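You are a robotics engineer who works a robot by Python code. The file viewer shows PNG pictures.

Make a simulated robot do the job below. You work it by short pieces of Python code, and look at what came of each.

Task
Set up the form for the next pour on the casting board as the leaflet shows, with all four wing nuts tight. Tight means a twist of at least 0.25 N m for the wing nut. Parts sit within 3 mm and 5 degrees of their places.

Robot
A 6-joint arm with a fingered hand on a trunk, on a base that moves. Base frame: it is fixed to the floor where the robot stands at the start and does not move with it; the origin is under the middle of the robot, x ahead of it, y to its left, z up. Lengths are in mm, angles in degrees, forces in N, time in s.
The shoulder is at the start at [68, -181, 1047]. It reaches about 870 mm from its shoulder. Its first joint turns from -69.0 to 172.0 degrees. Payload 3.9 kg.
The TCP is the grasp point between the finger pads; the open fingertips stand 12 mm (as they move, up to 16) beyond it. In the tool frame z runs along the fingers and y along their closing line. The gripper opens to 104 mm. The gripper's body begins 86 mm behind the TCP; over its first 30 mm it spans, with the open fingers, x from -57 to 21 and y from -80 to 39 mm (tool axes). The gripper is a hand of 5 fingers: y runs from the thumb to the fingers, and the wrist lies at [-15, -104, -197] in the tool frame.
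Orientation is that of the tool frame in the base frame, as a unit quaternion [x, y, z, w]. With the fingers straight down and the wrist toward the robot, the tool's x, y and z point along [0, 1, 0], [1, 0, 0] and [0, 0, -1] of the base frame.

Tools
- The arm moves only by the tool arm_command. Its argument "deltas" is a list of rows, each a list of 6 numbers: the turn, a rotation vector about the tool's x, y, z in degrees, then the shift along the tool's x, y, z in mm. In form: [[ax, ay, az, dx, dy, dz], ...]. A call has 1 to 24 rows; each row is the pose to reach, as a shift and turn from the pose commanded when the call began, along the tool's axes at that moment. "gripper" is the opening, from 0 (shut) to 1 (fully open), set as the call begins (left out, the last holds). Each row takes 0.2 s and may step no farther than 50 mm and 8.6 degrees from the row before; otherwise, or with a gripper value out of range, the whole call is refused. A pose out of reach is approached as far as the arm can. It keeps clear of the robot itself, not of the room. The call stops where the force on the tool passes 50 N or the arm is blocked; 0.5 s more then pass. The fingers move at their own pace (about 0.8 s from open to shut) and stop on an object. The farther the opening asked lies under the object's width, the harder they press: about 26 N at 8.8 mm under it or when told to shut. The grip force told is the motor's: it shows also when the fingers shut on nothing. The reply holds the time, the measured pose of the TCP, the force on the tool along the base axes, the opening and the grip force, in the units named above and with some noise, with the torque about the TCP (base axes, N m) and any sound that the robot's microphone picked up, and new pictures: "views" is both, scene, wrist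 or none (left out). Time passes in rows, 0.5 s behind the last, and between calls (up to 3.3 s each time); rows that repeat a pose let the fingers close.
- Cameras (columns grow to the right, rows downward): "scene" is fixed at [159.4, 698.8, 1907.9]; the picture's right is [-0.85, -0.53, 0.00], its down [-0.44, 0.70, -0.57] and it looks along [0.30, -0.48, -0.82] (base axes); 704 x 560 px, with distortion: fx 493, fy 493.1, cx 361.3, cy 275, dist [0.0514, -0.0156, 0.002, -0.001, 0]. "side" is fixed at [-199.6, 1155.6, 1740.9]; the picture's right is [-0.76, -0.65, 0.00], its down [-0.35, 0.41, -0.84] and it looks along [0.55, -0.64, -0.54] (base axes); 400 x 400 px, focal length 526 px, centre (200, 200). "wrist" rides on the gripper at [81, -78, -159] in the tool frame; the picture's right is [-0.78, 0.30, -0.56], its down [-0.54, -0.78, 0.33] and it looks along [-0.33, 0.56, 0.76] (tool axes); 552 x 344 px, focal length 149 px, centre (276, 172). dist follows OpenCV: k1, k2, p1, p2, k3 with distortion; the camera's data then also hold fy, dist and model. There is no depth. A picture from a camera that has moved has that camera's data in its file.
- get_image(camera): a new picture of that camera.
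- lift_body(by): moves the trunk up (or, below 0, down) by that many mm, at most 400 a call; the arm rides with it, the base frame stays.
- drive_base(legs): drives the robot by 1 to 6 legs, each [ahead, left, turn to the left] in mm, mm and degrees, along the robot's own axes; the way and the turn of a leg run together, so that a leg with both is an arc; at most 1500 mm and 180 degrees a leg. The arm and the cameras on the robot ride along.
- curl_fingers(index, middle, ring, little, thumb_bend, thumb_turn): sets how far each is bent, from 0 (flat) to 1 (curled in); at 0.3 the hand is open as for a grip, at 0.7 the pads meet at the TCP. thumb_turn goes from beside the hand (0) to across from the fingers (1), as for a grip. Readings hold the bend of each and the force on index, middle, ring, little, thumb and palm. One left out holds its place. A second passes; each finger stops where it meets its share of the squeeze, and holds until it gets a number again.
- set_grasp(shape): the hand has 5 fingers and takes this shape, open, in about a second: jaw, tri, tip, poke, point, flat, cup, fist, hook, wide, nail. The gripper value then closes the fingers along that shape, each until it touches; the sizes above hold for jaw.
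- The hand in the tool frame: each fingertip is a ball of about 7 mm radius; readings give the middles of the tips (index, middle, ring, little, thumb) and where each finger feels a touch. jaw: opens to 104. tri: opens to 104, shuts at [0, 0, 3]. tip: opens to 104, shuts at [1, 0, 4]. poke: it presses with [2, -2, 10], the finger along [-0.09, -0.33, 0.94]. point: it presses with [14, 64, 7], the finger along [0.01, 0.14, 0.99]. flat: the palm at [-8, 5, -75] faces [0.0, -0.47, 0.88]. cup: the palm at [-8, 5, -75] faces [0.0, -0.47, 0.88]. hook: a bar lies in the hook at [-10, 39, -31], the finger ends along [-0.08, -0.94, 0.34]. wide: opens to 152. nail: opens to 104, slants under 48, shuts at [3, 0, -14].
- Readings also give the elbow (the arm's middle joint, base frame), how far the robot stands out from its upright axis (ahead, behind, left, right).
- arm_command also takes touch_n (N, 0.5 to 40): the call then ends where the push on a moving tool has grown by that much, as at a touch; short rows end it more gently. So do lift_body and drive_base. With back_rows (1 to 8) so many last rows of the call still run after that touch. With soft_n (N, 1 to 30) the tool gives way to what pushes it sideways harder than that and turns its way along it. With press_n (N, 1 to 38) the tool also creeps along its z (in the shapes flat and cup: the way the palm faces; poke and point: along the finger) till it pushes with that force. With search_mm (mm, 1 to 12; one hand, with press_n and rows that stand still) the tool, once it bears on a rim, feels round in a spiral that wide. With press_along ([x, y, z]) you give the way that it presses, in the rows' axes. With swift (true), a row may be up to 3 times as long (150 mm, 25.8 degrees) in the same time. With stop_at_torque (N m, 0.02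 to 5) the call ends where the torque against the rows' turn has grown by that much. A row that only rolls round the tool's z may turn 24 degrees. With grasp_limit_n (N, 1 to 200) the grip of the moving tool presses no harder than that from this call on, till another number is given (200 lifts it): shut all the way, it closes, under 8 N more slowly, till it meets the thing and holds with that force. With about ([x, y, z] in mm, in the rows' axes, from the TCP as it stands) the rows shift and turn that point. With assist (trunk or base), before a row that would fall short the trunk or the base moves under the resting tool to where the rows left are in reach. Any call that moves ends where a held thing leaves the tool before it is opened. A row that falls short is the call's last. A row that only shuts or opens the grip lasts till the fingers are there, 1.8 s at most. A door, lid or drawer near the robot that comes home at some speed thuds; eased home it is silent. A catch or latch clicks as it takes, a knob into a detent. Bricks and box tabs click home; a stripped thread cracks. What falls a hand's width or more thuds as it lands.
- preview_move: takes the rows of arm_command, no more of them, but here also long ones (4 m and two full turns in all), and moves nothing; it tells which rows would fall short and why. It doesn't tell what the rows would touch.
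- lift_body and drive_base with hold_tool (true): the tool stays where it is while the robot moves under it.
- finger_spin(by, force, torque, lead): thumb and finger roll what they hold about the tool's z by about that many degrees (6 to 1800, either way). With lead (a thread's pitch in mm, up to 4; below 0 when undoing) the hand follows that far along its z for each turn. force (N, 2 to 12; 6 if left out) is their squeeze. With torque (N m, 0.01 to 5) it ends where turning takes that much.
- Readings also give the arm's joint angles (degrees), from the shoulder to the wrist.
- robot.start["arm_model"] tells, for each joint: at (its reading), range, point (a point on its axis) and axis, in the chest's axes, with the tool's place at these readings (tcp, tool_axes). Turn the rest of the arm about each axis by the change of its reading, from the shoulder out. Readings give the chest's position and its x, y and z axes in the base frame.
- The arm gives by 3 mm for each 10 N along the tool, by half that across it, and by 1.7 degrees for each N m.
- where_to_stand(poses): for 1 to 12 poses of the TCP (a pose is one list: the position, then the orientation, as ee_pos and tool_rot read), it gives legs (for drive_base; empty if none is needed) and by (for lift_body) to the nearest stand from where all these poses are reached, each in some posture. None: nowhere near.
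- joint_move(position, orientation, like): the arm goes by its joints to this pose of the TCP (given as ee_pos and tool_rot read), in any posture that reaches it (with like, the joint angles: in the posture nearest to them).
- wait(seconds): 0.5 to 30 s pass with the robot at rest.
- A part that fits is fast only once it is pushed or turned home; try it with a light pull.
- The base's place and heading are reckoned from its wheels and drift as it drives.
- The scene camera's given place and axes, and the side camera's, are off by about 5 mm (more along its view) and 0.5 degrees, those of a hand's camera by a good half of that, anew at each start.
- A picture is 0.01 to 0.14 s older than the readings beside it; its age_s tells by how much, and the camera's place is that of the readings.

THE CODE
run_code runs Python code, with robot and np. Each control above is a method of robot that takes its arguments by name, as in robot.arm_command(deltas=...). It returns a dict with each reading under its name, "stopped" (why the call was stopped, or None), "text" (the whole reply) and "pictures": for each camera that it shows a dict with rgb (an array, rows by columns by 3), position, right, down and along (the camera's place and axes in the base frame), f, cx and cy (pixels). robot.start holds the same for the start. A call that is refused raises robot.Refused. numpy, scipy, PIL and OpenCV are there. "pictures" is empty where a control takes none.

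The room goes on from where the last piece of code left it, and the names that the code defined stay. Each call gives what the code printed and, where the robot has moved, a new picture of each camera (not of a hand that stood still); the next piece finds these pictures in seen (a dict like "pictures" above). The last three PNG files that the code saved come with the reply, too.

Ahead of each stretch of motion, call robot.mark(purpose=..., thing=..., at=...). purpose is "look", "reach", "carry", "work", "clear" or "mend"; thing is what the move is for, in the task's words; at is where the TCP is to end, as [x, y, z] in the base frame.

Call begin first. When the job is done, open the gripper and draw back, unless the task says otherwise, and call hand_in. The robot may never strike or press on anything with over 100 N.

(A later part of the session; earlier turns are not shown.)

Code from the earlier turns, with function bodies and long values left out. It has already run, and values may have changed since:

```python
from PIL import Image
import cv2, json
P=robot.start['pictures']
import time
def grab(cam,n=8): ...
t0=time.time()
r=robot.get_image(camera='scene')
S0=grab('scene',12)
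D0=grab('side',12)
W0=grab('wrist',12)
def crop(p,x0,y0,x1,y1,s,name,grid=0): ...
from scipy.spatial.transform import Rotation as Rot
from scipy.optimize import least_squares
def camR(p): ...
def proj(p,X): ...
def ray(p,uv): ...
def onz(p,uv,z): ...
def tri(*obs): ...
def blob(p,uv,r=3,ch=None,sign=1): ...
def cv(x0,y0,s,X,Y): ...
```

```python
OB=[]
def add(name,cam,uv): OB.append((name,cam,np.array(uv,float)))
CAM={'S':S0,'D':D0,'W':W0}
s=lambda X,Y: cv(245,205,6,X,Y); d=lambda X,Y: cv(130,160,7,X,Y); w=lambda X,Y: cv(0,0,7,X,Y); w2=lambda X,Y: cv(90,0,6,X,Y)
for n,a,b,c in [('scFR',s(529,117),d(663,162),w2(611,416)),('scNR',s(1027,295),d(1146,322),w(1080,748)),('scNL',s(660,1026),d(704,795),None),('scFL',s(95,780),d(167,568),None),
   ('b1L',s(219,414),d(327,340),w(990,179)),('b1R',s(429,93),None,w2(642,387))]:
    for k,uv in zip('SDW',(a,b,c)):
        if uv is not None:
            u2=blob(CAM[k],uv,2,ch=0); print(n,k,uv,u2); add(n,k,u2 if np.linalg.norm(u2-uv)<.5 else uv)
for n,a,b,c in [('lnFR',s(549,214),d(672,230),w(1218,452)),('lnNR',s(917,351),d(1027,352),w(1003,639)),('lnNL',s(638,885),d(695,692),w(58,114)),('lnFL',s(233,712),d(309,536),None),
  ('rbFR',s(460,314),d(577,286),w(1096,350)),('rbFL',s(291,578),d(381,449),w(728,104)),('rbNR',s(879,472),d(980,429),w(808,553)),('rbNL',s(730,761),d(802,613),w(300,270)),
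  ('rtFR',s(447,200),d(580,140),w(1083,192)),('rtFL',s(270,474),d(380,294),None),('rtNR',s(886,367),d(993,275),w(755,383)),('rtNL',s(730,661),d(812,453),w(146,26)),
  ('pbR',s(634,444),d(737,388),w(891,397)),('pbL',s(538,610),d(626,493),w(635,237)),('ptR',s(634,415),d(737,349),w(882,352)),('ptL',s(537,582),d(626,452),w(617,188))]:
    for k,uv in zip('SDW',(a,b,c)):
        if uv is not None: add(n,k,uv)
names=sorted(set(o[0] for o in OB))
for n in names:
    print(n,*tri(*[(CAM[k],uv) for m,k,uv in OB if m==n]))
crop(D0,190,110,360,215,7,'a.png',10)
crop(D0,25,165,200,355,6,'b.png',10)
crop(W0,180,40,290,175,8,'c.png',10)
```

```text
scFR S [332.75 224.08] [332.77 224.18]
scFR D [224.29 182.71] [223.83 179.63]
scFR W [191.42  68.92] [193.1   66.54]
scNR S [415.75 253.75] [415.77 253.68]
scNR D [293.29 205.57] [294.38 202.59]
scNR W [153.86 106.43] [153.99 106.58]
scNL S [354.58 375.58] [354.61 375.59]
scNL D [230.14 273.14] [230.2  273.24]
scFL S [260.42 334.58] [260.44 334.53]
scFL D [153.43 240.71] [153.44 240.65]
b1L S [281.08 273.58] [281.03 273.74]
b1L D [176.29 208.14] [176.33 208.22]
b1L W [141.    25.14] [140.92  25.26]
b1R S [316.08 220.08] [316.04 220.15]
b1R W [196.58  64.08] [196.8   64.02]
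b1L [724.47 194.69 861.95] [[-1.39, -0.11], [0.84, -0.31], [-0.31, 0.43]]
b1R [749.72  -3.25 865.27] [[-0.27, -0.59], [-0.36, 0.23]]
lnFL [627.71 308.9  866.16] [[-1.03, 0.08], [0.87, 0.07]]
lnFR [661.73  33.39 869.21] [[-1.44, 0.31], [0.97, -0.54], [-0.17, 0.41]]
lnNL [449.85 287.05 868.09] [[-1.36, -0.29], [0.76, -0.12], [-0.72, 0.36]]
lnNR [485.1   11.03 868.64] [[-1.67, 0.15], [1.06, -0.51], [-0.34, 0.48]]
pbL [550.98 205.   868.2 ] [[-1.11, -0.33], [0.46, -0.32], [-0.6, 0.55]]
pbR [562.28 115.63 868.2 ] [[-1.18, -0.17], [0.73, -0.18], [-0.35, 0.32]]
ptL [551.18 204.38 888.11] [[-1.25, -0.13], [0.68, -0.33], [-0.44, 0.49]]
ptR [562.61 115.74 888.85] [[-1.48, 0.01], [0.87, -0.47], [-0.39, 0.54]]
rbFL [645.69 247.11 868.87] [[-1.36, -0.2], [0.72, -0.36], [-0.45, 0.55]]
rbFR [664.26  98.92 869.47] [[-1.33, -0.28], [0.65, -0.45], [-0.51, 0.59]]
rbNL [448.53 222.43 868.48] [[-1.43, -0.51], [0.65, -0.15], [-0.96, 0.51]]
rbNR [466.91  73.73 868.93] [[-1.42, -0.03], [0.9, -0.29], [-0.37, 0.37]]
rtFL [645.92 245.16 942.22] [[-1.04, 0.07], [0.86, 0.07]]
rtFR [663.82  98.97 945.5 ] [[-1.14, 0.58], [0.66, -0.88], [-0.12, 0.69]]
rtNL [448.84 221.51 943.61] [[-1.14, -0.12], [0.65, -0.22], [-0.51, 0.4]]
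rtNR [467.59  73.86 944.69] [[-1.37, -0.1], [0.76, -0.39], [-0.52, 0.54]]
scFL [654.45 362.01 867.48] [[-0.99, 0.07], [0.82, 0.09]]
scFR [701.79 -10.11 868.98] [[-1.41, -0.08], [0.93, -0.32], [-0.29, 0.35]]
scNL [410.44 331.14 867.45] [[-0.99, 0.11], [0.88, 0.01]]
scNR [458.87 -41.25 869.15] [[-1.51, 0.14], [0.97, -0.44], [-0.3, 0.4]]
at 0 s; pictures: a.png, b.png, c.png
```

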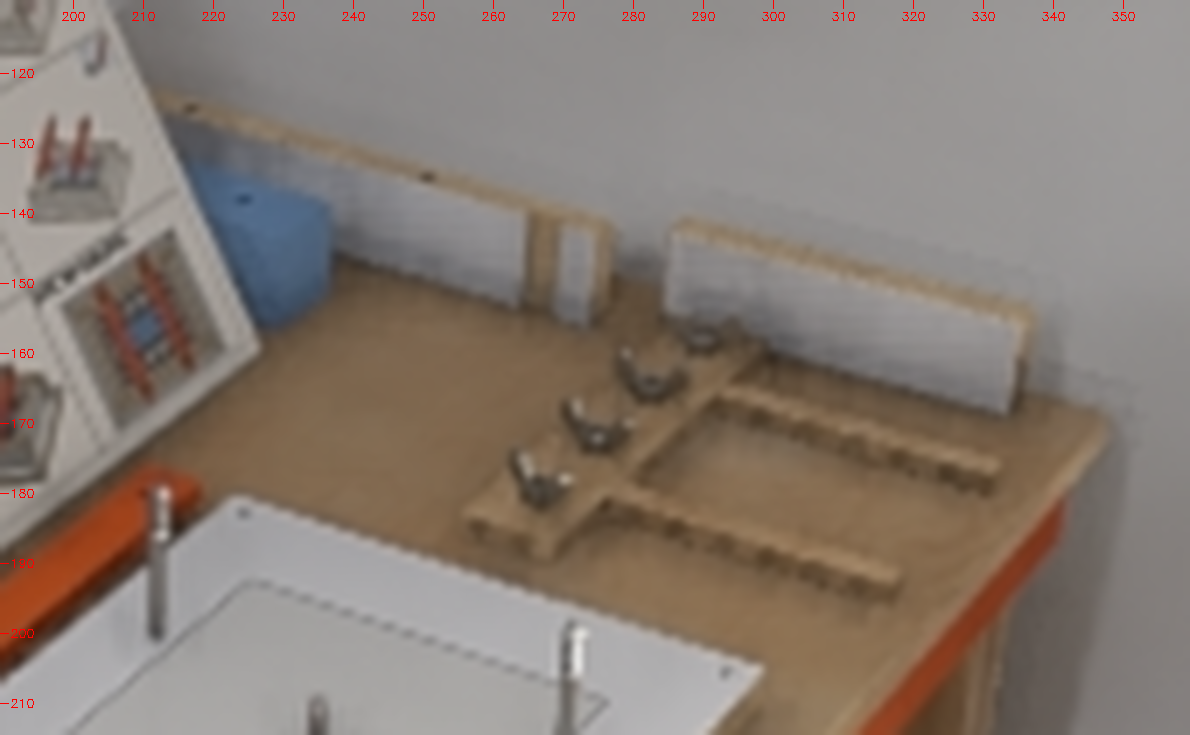

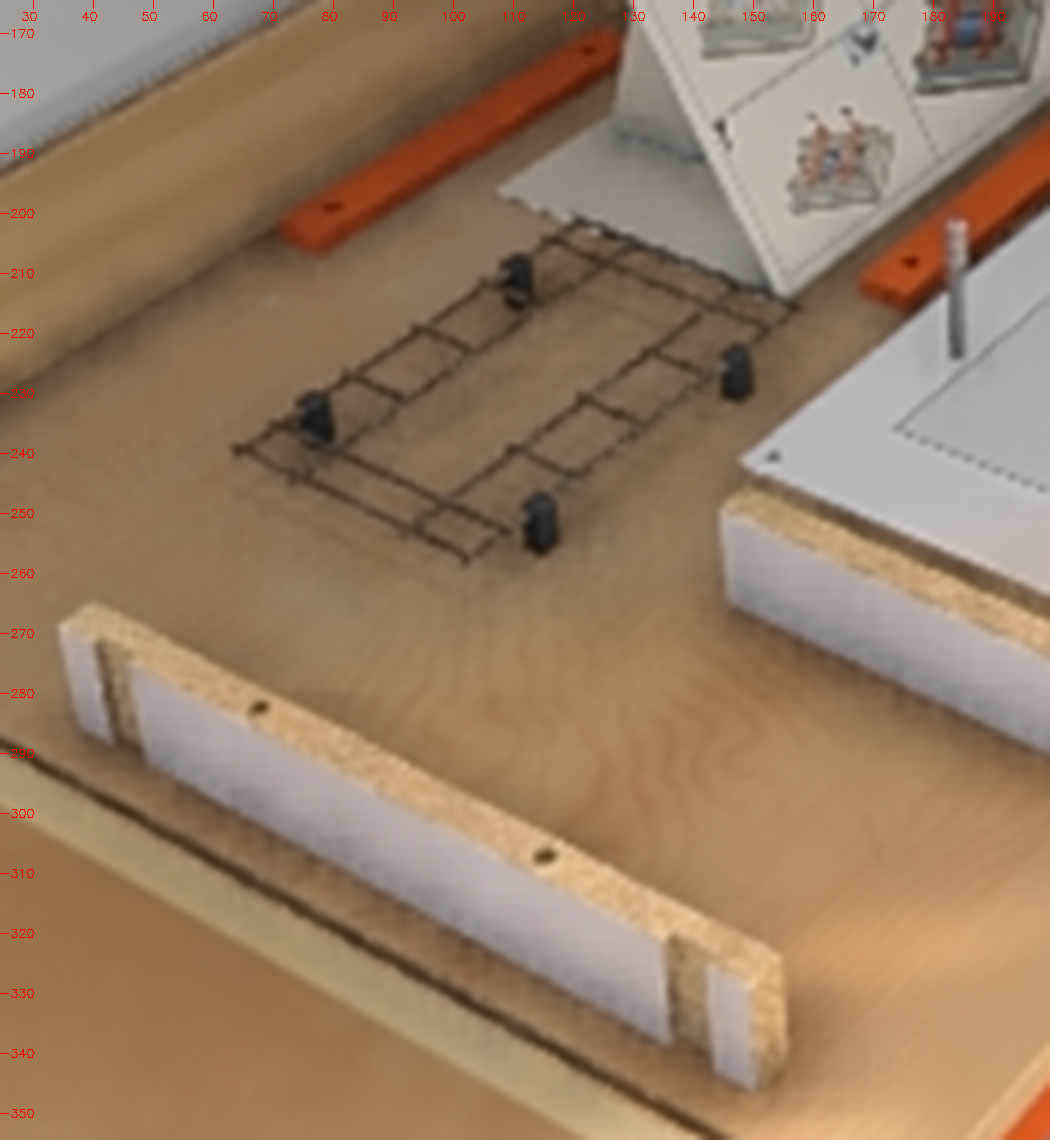

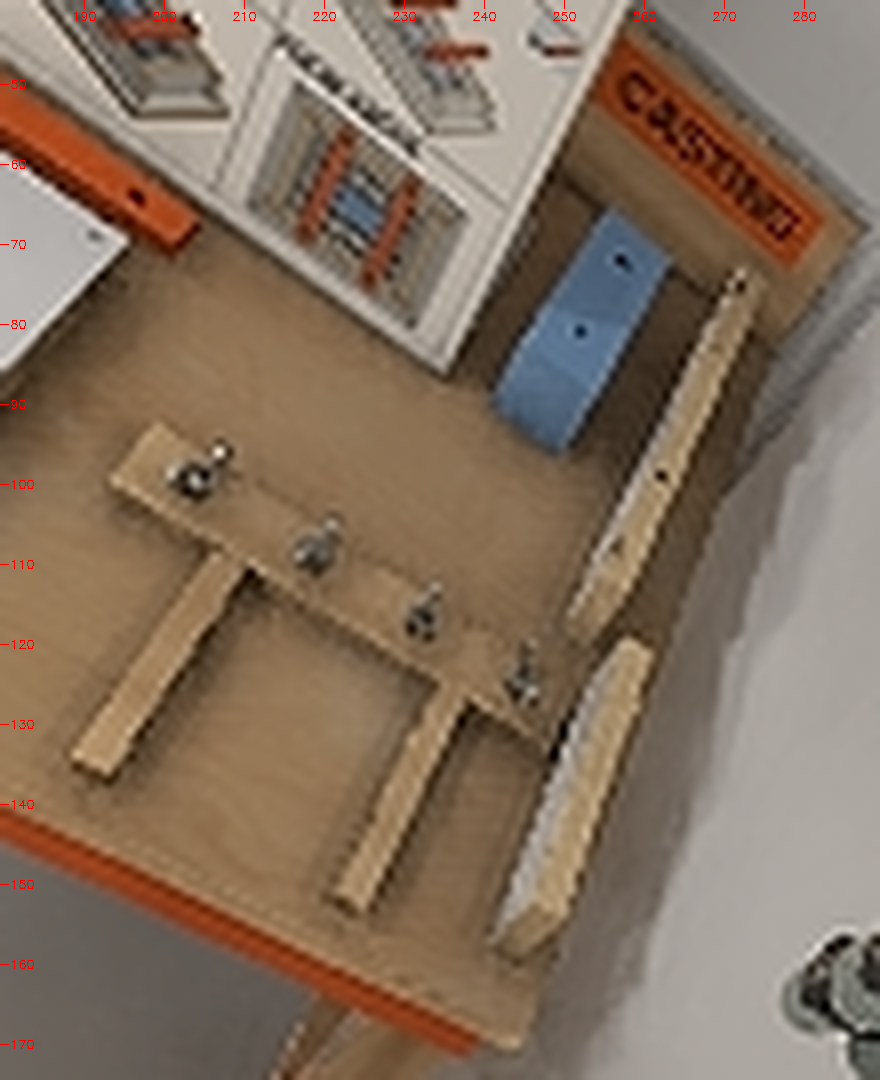

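```python
s2=lambda X,Y: cv(290,110,7,X,Y); d2=lambda X,Y: cv(190,110,7,X,Y); w3=lambda X,Y: cv(180,40,8,X,Y)
s3=lambda X,Y: cv(110,260,5,X,Y); d3=lambda X,Y: cv(25,165,6,X,Y)
for n,a,b,c in [('wRhF',s2(166,120),d2(191,108),w3(740,287)),('wRhN',s2(466,220),d2(429,177),w3(661,475)),('blN',s2(247,289),d2(243,199),w3(580,331)),
 ('n1',s2(641,712),d2(541,485),w3(194,480)),('n2',s2(699,614),d2(596,436),w3(315,556)),('n3',s2(756,519),d2(650,383),w3(422,621)),('n4',s2(809,424),d2(703,338),w3(522,683)),
 ('eR_FLt',s2(762,287),d2(669,232),w3(622,636)),('eR_FRt',s2(779,262),d2(683,218),w3(654,652)),('eR_NLt',s2(1188,409),d2(1017,325),w3(534,899)),('eR_NRt',s2(1203,383),d2(1033,311),w3(568,914)),('eR_NLb',s2(1170,499),d2(1009,414),w3(491,942)),
 ('wR_NLt',s2(679,301),d2(595,229),None),('wR_NRt',s2(697,279),d2(612,220),None),('wR_NLb',s2(674,403),d2(589,326),w3(566,620)),
 ('wLhF',s3(283,865),d3(260,707),None),('wLhN',s3(598,1028),d3(545,856),None),('b2L',s3(260,64),d3(333,207),None),
 ('wL_FLt',s3(62,779),d3(59,627),None),('wL_FRt',s3(92,741),d3(91,602),None),('wL_NLt',s3(834,1189),d3(750,987),None),('wL_NRt',s3(865,1143),d3(782,957),None),
 ('eL_FRt',s3(733,477),d3(752,487),None),('eL_FLt',s3(712,510),d(104,629),None),('eL_NLt',s3(1090,684),d(524,815),None),('eL_NRt',s3(1111,648),d(559,793),None),('eL_NLb',s3(1095,731),d(526,931),None),
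 ('mFL',s3(218,449),d3(242,451),None),('mNL',s3(468,572),d3(467,558),None),('mNR',s3(750,168),d3(795,307),None),('mFR',s3(516,74),d3(581,221),None)]:
    for k,uv in zip('SDW',(a,b,c)):
        if uv is not None: add(n,k,uv)
names=sorted(set(o[0] for o in OB))
def adj(p,x):
    q=dict(p); R=camR(p); R=Rot.from_rotvec(np.radians(x[3:6])).as_matrix()@R
    q['position']=p['position']+x[:3]; q['right'],q['down'],q['along']=R; q['cx']=p['cx']-.5; q['cy']=p['cy']-.5
    return q
X0={n:tri(*[(CAM[k],uv) for m,k,uv in OB if m==n])[0] for n in names}
flat=[n for n in names if n[:2] in('sc','ln','rb','pb')]
def res(x):
    C={k:adj(CAM[k],x[6*i:6*i+6]) for i,k in enumerate('SDW')}
    P={n:x[19+3*i:22+3*i] for i,n in enumerate(names)}
    r=[]
    for n,k,uv in OB:
        sg=.2 if (n[:2] in('sc','ln','b1','b2','bl') or n[2:3]=='h') else .4
        r+=list((proj(C[k],P[n])[0]-uv)/sg)
    for i,f in enumerate((1,1,.55)):
        r+=list(x[6*i:6*i+3]/(4*f)); r+=list(x[6*i+3:6*i+6]/(.35*f))
    r+=[(P[n][2]-x[18])/.5 for n in flat]
    r+=[(P['wLhF'][2]-P['wRhF'][2])/.3,(P['wLhN'][2]-P['wRhF'][2])/.3,(P['wRhN'][2]-P['wRhF'][2])/.3]
    return np.array(r)
x0=np.r_[np.zeros(18),868,np.concatenate([X0[n] for n in names])]
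sol=least_squares(res,x0,loss='soft_l1'); x=sol.x
print(x[:18].reshape(3,6),x[18],sol.cost)
PT={n:x[19+3*i:22+3*i] for i,n in enumerate(names)}
xS,xD,xW=x[:6],x[6:12],x[12:18]
Sc,Dc,Wc=adj(S0,xS),adj(D0,xD),adj(W0,xW)
for n in names: print(n,PT[n])
dist=lambda a,b: np.linalg.norm(PT[a]-PT[b]).round(1)
for a,b in [('rbFL','rbFR'),('rbNL','rbNR'),('rbFL','rbNL'),('rbFR','rbNR'),('pbL','pbR'),('b1L','b1R'),('wLhF','wLhN'),('wRhF','wRhN'),('lnFL','lnFR'),('lnFL','lnNL'),('scFL','scFR'),('scFL','scNL'),('eL_FLt','eL_NLt'),('eR_FLt','eR_NLt'),('wL_FLt','wL_NLt'),('mFL','mNL'),('mFL','mFR'),('n1','n4')]: print(a,b,dist(a,b))
```

```text
[[-2.42 -3.88 -2.02 -0.02  0.42 -0.12]
 [ 1.06  2.74  2.56 -0.03 -0.11  0.  ]
 [ 0.32  0.16 -0.11  0.1   0.18  0.03]] 867.8636749134818 86.76653869917735
b1L [725.02 194.66 861.14]
b1R [753.92  -2.62 860.4 ]
b2L [987.95 352.91 860.62]
blN [ 863.77 -210.99  903.39]
eL_FLt [612.45 435.34 902.55]
eL_FRt [612.86 418.09 904.49]
eL_NLb [426.04 414.31 850.82]
eL_NLt [426.6  413.27 903.29]
eL_NRt [428.25 394.12 899.97]
eR_FLt [ 678.05 -328.17  901.73]
eR_FRt [ 680.65 -346.13  902.1 ]
eR_NLb [ 491.3  -355.81  851.81]
eR_NLt [ 493.36 -357.18  900.69]
eR_NRt [ 495.15 -374.29  901.24]
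lnFL [627.98 309.74 867.77]
lnFR [662.35  33.11 867.94]
lnNL [449.9  287.48 867.95]
lnNR [485.33  10.99 867.78]
mFL [837.51 522.36 872.42]
mFR [860.45 294.96 877.74]
mNL [697.47 507.92 875.05]
mNR [726.44 275.83 874.84]
n1 [ 611.57 -120.27  868.74]
n2 [ 620.69 -180.83  865.98]
n3 [ 627.53 -238.88  867.88]
n4 [ 635.6  -298.82  867.47]
pbL [551.29 205.26 867.8 ]
pbR [562.57 115.7  867.76]
ptL [551.38 204.63 887.71]
ptR [562.84 115.8  888.2 ]
rbFL [646.08 247.31 867.99]
rbFR [664.87  98.77 867.94]
rbNL [448.74 222.69 867.92]
rbNR [467.19  73.88 867.93]
rtFL [646.03 245.9  943.54]
rtFR [664.14  98.94 945.31]
rtNL [448.86 221.89 943.57]
rtNR [467.78  74.   944.11]
scFL [655.47 362.2  867.91]
scFR [702.47 -10.57 867.72]
scNL [411.48 331.32 867.78]
scNR [459.22 -41.37 867.91]
wL_FLt [762.42 666.29 900.89]
wL_FRt [763.41 649.11 902.7 ]
wL_NLt [396.12 624.43 910.99]
wL_NRt [395.93 606.03 911.61]
wLhF [658.34 644.62 903.72]
wLhN [509.66 626.18 903.73]
wR_NLb [ 700.04 -294.09  853.93]
wR_NLt [ 701.77 -296.81  907.47]
wR_NRt [ 703.3  -314.72  905.39]
wRhF [ 956.56 -281.96  903.74]
wRhN [ 807.33 -296.49  903.72]
rbFL rbFR 149.7
rbNL rbNR 149.9
rbFL rbNL 198.9
rbFR rbNR 199.2
pbL pbR 90.3
b1L b1R 199.4
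wLhF wLhN 149.8
wRhF wRhN 149.9
lnFL lnFR 278.8
lnFL lnNL 179.5
scFL scFR 375.7
scFL scNL 245.9
eL_FLt eL_NLt 187.1
eR_FLt eR_NLt 187.0
wL_FLt wL_NLt 368.8
mFL mNL 140.8
mFL mFR 228.6
n1 n4 180.2
at 0 s; pictures: none, as the robot has not moved
```

```python
crop(S0,0,0,704,560,2,'a.png',20)
crop(W0,0,0,552,344,2,'b.png',20)
crop(D0,0,0,400,400,3,'c.png',20)
```

```text
at 0 s; pictures: a.png, b.png, c.png
```

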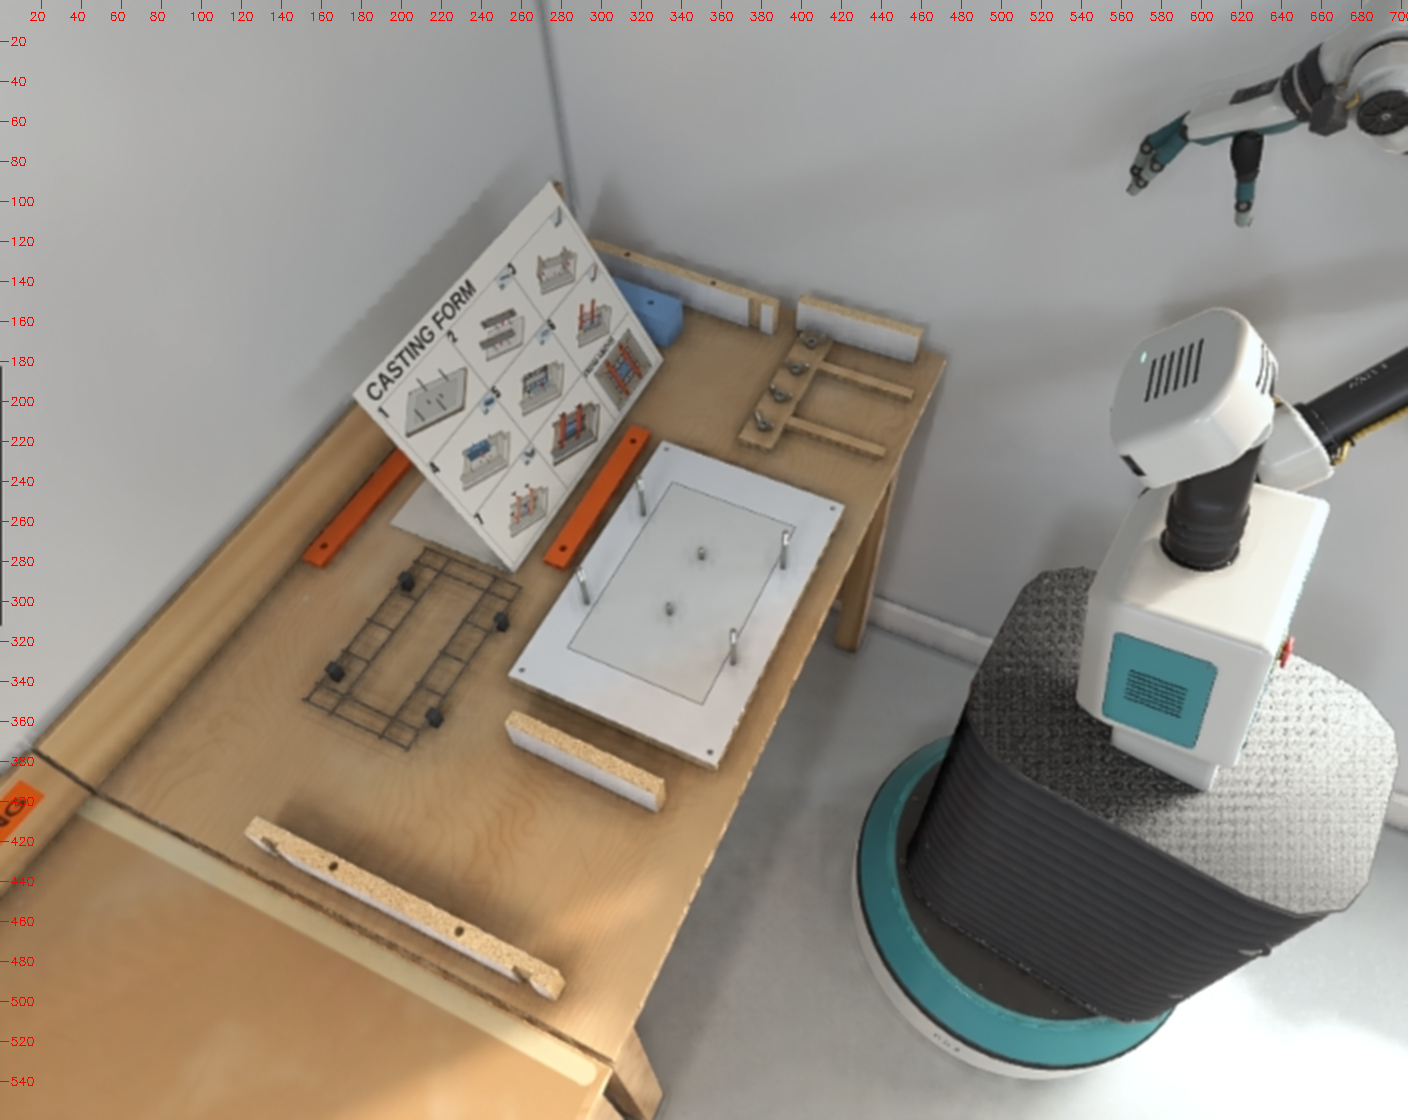

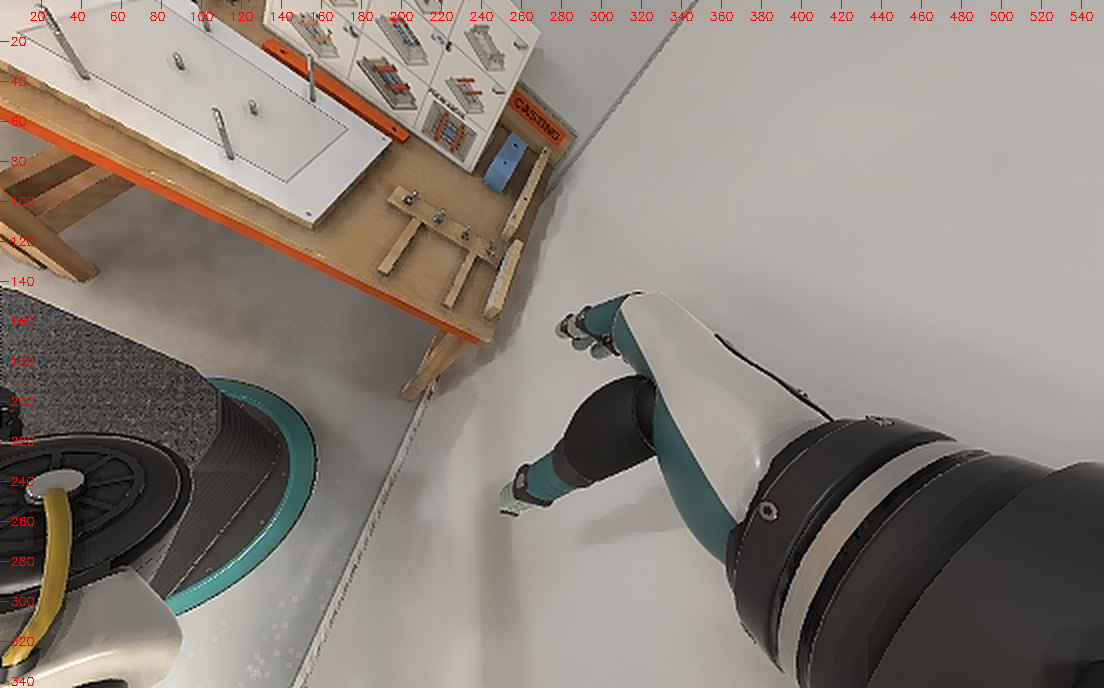

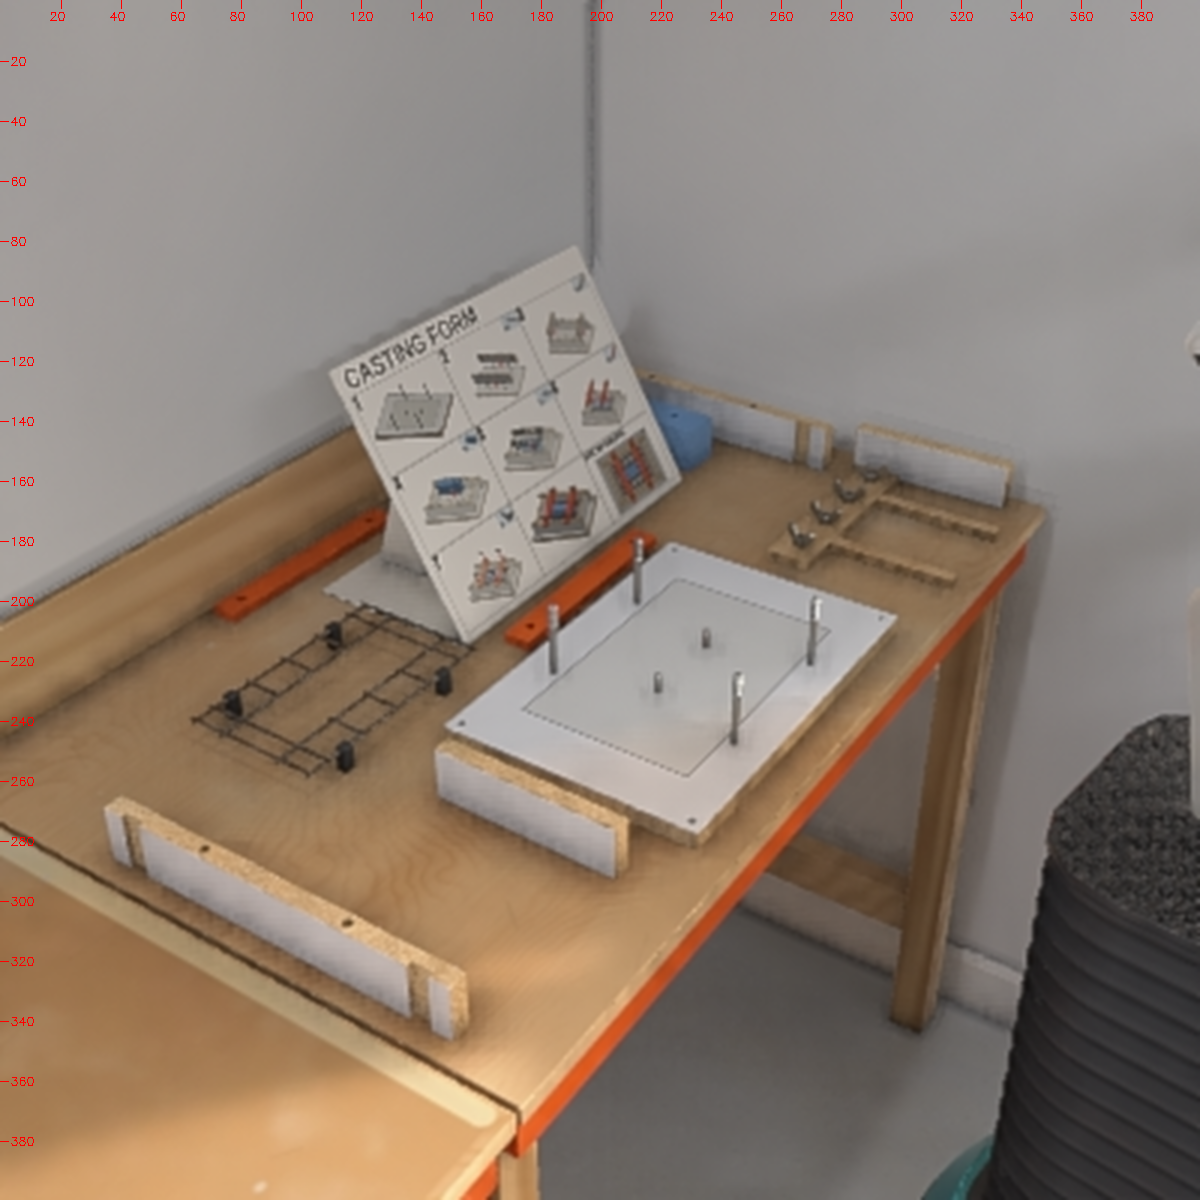

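```python
S_=lambda X,Y: cv(0,0,2,X,Y); W_=S_; D_=lambda X,Y: cv(0,0,3,X,Y)
E={}
E['lfTL']=tri((Sc,S_(353,394)),(Dc,D_(329,370)))
E['lfTR']=tri((Sc,S_(550,181)),(Dc,D_(577,245)),(Wc,W_(541,33)))
E['lfBR']=tri((Sc,S_(663,359)),(Dc,D_(681,480)),(Wc,W_(472,173)))
E['lfBL']=tri((Sc,S_(514,570)),(Dc,D_(467,640)),(Wc,W_(263,23)))
E['lfbase']=tri((Sc,S_(390,523)),(Dc,D_(324,590)))
E['tabNR']=tri((Sc,S_(946,358)),(Dc,D_(1047,511)),(Wc,W_(489,341)))
E['tabNL']=tri((Sc,S_(612,1064)),(Dc,D_(519,1112)))
for k,v in E.items(): print(k,*v)
print('tab back',onz(Sc,S_(96,792),850),onz(Dc,D_(5,742),850),onz(Sc,S_(298,548),850))
print('floor-right wall',onz(Sc,S_(870,620),0),onz(Sc,S_(990,662),0),onz(Sc,S_(1400,832),0),onz(Dc,D_(950,990),0),onz(Wc,W_(292,686),0),onz(Wc,W_(420,400),0))
print('corner',tri((Sc,S_(545,20)),(Wc,W_(670,30))), tri((Dc,D_(592,100)),(Wc,W_(640,65))))
print('blue',onz(Wc,w3(622,261),903.5),onz(Wc,w3(580,331),903.5),[onz(Wc,w3(*q),903.5) for q in [(606,206),(670,262),(590,392),(517,352)]])
print('bar2',onz(Dc,d3(588,50),861),onz(Dc,d3(333,207),861))
print('backboard top',tri((Sc,S_(560,183)),(Wc,W_(579,135))))
print(json.dumps(robot.start['arm_model']))
```

```text
lfTL [ 904.04  274.88 1116.7 ] [[-0.4, -0.03], [0.27, 0.08]]
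lfTR [ 959.1  -143.76 1113.38] [[0.05, -0.28], [-0.05, 0.07], [-0.11, 0.04]]
lfBR [ 813.37 -163.82  853.06] [[-0.23, -0.22], [-0.0, -0.27], [-0.26, 0.27]]
lfBL [758.08 252.16 857.11] [[0.25, -0.01], [0.02, 0.38], [0.17, -0.36]]
lfbase [946.34 278.27 852.64] [[0.19, 0.01], [-0.15, -0.03]]
tabNR [ 454.4  -394.89  844.24] [[0.46, 0.64], [-0.22, -0.15], [0.34, -0.19]]
tabNL [325.8  636.43 847.08] [[0.24, -0.03], [-0.21, -0.02]]
tab back [964.   717.87 850.  ] [970.3  641.69 850.  ] [1021.03  369.78  850.  ]
floor-right wall [ 489.84 -425.83   -0.  ] [ 222.16 -469.83    0.  ] [-581.04 -546.54    0.  ] [ 490.53 -437.02   -0.  ] [-354.73 -522.45    0.  ] [ 504.77 -411.52    0.  ]
corner (array([1085.21, -330.73, 1230.77]), [[1.08, -11.01], [-6.48, 3.22]]) (array([1107.5 , -341.94, 1192.09]), [[0.18, 5.26], [3.68, -3.75]])
blue [ 951.62 -202.82  903.5 ] [ 862.8  -211.17  903.5 ] [array([ 986.97, -174.2 ,  903.5 ]), array([ 990.7 , -224.85,  903.5 ]), array([ 823.01, -236.82,  903.5 ]), array([ 806. , -193.6,  903.5])]
bar2 [1010.78  154.94  861.  ] [987.85 353.39 861.  ]
backboard top (array([1104.02, -316.93,  961.49]), [[-0.25, -2.43], [-1.16, 0.61]])
{"at": [67.22, 140.1, 0.0, 115.7, 142.08, -87.26, 16.05], "range": [[-66.0, 170.0], [-23.0, 147.0], [0.0, 0.0], [2.0, 144.0], [-164.0, 164.0], [-115.0, 115.0], [-172.0, 172.0]], "point": [[39.6, -108.1, 1.4], [39.6, -177.8, 1.6], [-30.7, -241.4, 31.3], [-183.1, -389.5, 128.1], [-133.5, -379.6, 216.1], [12.6, -381.1, 374.0], [54.6, -381.4, 338.5]], "axis": [[-0.0007, -1.0, 0.0032], [-0.3872, -0.0027, -0.922], [0.0, 0.0, 0.0], [-0.5908, 0.7684, 0.2459], [0.6559, 0.28, 0.701], [0.1773, -0.9598, 0.2175], [0.7642, -0.005, -0.6449]], "slides": [false, false, false, false, false, false, false], "tcp": [158.3, -367.4, 204.8], "tool_axes":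 [[0.0011, 1.0, -0.0064], [0.975, 0.0003, 0.2222], [0.2222, -0.0065, -0.975]]}
at 0 s; pictures: none, as the robot has not moved
```

```python
TH=np.radians(7.15)
RT=np.array([[np.cos(TH),-np.sin(TH),0],[np.sin(TH),np.cos(TH),0],[0,0,1]])  # bench frame (U,V,Z) -> base
toB=lambda p: RT@np.array(p,float); toT=lambda p: RT.T@np.array(p,float)
for n in names: print(n,toT(PT[n]))
for k,v in E.items(): print(k,toT(v[0]))
AM=robot.start['arm_model']
Q0=np.array(AM['at']); JP=np.array(AM['point']); JA=np.array(AM['axis']); RNG=np.array(AM['range'])
TA=np.array(AM['tool_axes']).T; U_,_,V_=np.linalg.svd(TA); TA=U_@V_
def fk_chest(q):
    R=np.eye(3); t=np.zeros(3); pts=[]; axs=[]
    for i in range(7):
        pts.append(R@JP[i]+t); axs.append(R@JA[i])
        if i==2: continue
        a=JA[i]/np.linalg.norm(JA[i]); Ri=Rot.from_rotvec(a*np.radians(q[i]-Q0[i])).as_matrix()
        t=t+R@(JP[i]-Ri@JP[i]); R=R@Ri
    return R@np.array(AM['tcp'])+t, R@TA, np.array(pts), np.array(axs)
def chest_of(r): 
    C=np.array(r['chest axes']).T; U_,_,V_=np.linalg.svd(C); return np.array(r['chest position']),U_@V_
def fk(q,ch):
    p,R,pts,axs=fk_chest(q); return ch[1]@p+ch[0], ch[1]@R, pts@ch[1].T+ch[0], axs@ch[1].T
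CH0=chest_of(robot.start)
print(fk(Q0,CH0))
print(fk_chest(np.zeros(7)))
def tool_R(yaw,pitch=0,roll=0,frame=RT):
    # yaw: direction of tool y in the bench frame; pitch about tool y, roll about tool x
    R=np.array([[0,1,0],[1,0,0],[0,0,-1.]]).T
    return frame@Rot.from_euler('z',yaw,degrees=True).as_matrix()@R@Rot.from_euler('y',pitch,degrees=True).as_matrix()@Rot.from_euler('x',roll,degrees=True).as_matrix()
def pose(p,R): return [float(v) for v in list(p)+list(Rot.from_matrix(R).as_quat())]
for nm,p,R in [('wL',(658,558,890),tool_R(90)),('wR',(839,-396,890),tool_R(-90)),('eR',(539,-421,890),tool_R(-90)),('bar2',(1023,220,863),tool_R(0)),('bar2b',(1023,220,863),tool_R(0,0,-30)),('bar1',(746,4,863),tool_R(0)),('far',(673,90,905),tool_R(0)),('near',(475,90,905),tool_R(0)),('mesh',(825,300,880),tool_R(0))]:
    r=robot.where_to_stand(poses=[pose(toB(p),R)]); print(nm,{k:v for k,v in r.items() if k not in('pictures',)})
```

```text
b1L [743.61 102.9  861.14]
b1R [747.73 -96.44 860.4 ]
b2L [1024.2   227.2   860.62]
blN [ 830.79 -316.86  903.39]
eL_FLt [661.87 355.73 902.55]
eL_FRt [660.13 338.56 904.49]
eL_NLb [474.3  358.06 850.82]
eL_NLt [474.73 356.96 903.29]
eL_NRt [473.98 337.75 899.97]
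eR_FLt [ 631.93 -410.01  901.73]
eR_FRt [ 632.27 -428.15  902.1 ]
eR_NLb [ 443.19 -414.19  851.81]
eR_NLt [ 445.06 -415.81  900.69]
eR_NRt [ 444.72 -433.01  901.24]
lnFL [661.65 229.17 867.77]
lnFR [661.32 -49.59 867.94]
lnNL [482.18 229.24 867.95]
lnNR [482.92 -49.5  867.78]
mFL [896.01 414.06 872.42]
mFR [890.47 185.56 877.74]
mNL [755.26 417.16 875.05]
mNR [755.13 183.27 874.84]
n1 [ 591.85 -195.45  868.74]
n2 [ 593.35 -256.68  865.98]
n3 [ 592.91 -315.13  867.88]
n4 [ 593.47 -375.61  867.47]
pbL [572.55 135.05 867.8 ]
pbR [572.6   44.78 867.76]
ptL [572.56 134.41 887.71]
ptR [572.88  44.85 888.2 ]
rbFL [671.83 164.97 867.99]
rbFR [672.    15.25 867.94]
rbNL [472.96 165.1  867.92]
rbNR [472.76  15.16 867.93]
rtFL [671.61 163.58 943.54]
rtFR [671.29  15.51 945.31]
rtNL [472.99 164.3  943.57]
rtNR [473.36  15.21 944.11]
scFL [695.46 277.8  867.91]
scFR [695.69 -97.92 867.72]
scNL [449.52 277.53 867.78]
scNR [450.5  -98.21 867.91]
wL_FLt [839.42 566.21 900.89]
wL_FRt [838.27 549.04 902.7 ]
wL_NLt [470.76 570.27 910.99]
wL_NRt [468.28 552.04 911.61]
wLhF [733.45 557.66 903.72]
wLhN [583.63 557.88 903.73]
wR_NLb [ 657.99 -378.94  853.93]
wR_NLt [ 659.37 -381.85  907.47]
wR_NRt [ 658.66 -399.81  905.39]
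wRhF [ 914.03 -398.83  903.74]
wRhN [ 764.15 -394.67  903.72]
lfTL [ 931.23  160.22 1116.7 ]
lfTR [ 933.75 -262.02 1113.38]
lfBR [ 786.65 -263.78  853.06]
lfBL [783.57 155.84 857.11]
lfbase [973.62 158.32 852.64]
tabNR [ 401.72 -448.38  844.24]
tabNL [402.48 590.93 847.08]
(array([ 228.88, -370.54, 1218.3 ]), array([[-0.,  1.,  0.],
       [ 1.,  0., -0.],
       [-0.,  0., -1.]]), array([[  68.13, -110.68, 1047.05],
       [  68.17, -180.38, 1047.02],
       [   6.18, -244.12, 1091.32],
       [-121.03, -392.64, 1218.95],
       [ -53.19, -382.99, 1293.83],
       [ 124.21, -384.89, 1415.49],
       [ 157.32, -385.05, 1371.58]]), array([[ 0.  , -1.  , -0.  ],
       [-0.58, -0.  , -0.81],
       [ 0.  ,  0.  ,  0.  ],
       [-0.52,  0.77,  0.37],
       [ 0.79,  0.28,  0.54],
       [ 0.22, -0.96,  0.17],
       [ 0.6 , -0.  , -0.8 ]]))
(array([   4.22, -227.26, -852.71]), array([[ 0. ,  0.8, -0.6],
       [ 1. , -0. , -0. ],
       [-0. , -0.6, -0.8]]), array([[  39.6 , -108.1 ,    1.4 ],
       [  39.55, -177.8 ,    1.57],
       [  39.54, -178.09,  -97.77],
       [  69.38, -178.91, -329.37],
       [  39.48, -179.15, -426.37],
       [  39.48, -241.52, -632.26],
       [  39.44, -241.71, -687.25]]), array([[-0., -1.,  0.],
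       [-1.,  0.,  0.],
       [ 0.,  0.,  0.],
       [-0., -1.,  0.],
       [ 0., -0., -1.],
       [-0., -1.,  0.],
       [ 0., -0., -1.]]))
wL {'stopped': None, 'text': 'legs: [[75.0, 375.0, 0.0], [0.0, 0.0, 15.0]]\nby: 0.0', 'legs': [[75.0, 375.0, 0.0], [0.0, 0.0, 15.0]], 'by': 0.0}
wR {'stopped': None, 'text': 'legs: [[300.0, 75.0, 0.0], [0.0, 0.0, 15.0]]\nby: 0.0', 'legs': [[300.0, 75.0, 0.0], [0.0, 0.0, 15.0]], 'by': 0.0}
eR {'stopped': None, 'text': 'legs: [[0.0, 0.0, 15.0]]\nby: 0.0', 'legs': [[0.0, 0.0, 15.0]], 'by': 0.0}
bar2 {'stopped': None, 'text': 'legs: [[225.0, 150.0, 0.0], [0.0, 0.0, 60.0]]\nby: 0.0', 'legs': [[225.0, 150.0, 0.0], [0.0, 0.0, 60.0]], 'by': 0.0}
bar2b {'stopped': None, 'text': 'legs: [[225.0, 300.0, 0.0], [0.0, 0.0, 15.0]]\nby: 0.0', 'legs': [[225.0, 300.0, 0.0], [0.0, 0.0, 15.0]], 'by': 0.0}
bar1 {'stopped': None, 'text': 'legs: [[75.0, 75.0, 0.0], [0.0, 0.0, 15.0]]\nby: 0.0', 'legs': [[75.0, 75.0, 0.0], [0.0, 0.0, 15.0]], 'by': 0.0}
far {'stopped': None, 'text': 'legs: [[0.0, 0.0, 30.0]]\nby: 0.0', 'legs': [[0.0, 0.0, 30.0]], 'by': 0.0}
near {'stopped': None, 'text': 'legs: [[-150.0, 150.0, 0.0], [0.0, 0.0, 15.0]]\nby: 0.0', 'legs': [[-150.0, 150.0, 0.0], [0.0, 0.0, 15.0]], 'by': 0.0}
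mesh {'stopped': None, 'text': 'legs: [[150.0, 225.0, 0.0], [0.0, 0.0, 30.0]]\nby: 0.0', 'legs': [[150.0, 225.0, 0.0], [0.0, 0.0, 30.0]], 'by': 0.0}
at 0 s; pictures: scene, wrist, side
```

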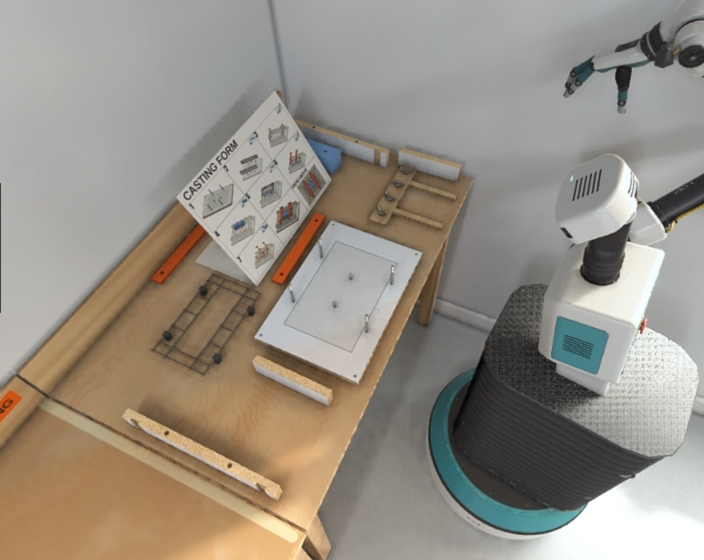

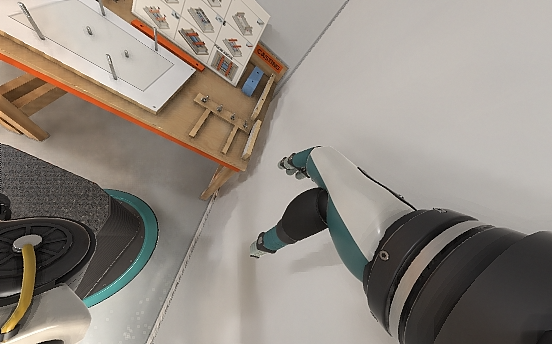

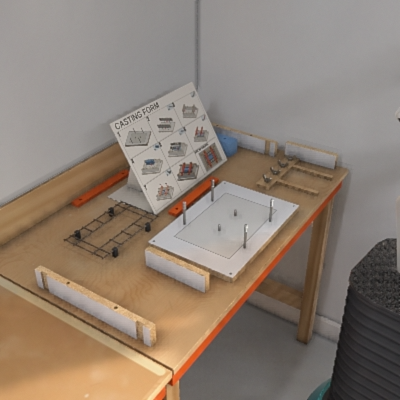

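```python
crop(S0,400,140,704,550,3,'a.png',20)
crop(W0,0,20,240,344,4,'b.png',20)
crop(D0,150,200,400,400,5,'c.png',20)
```

```text
at 0 s; pictures: a.png, b.png, c.png
```

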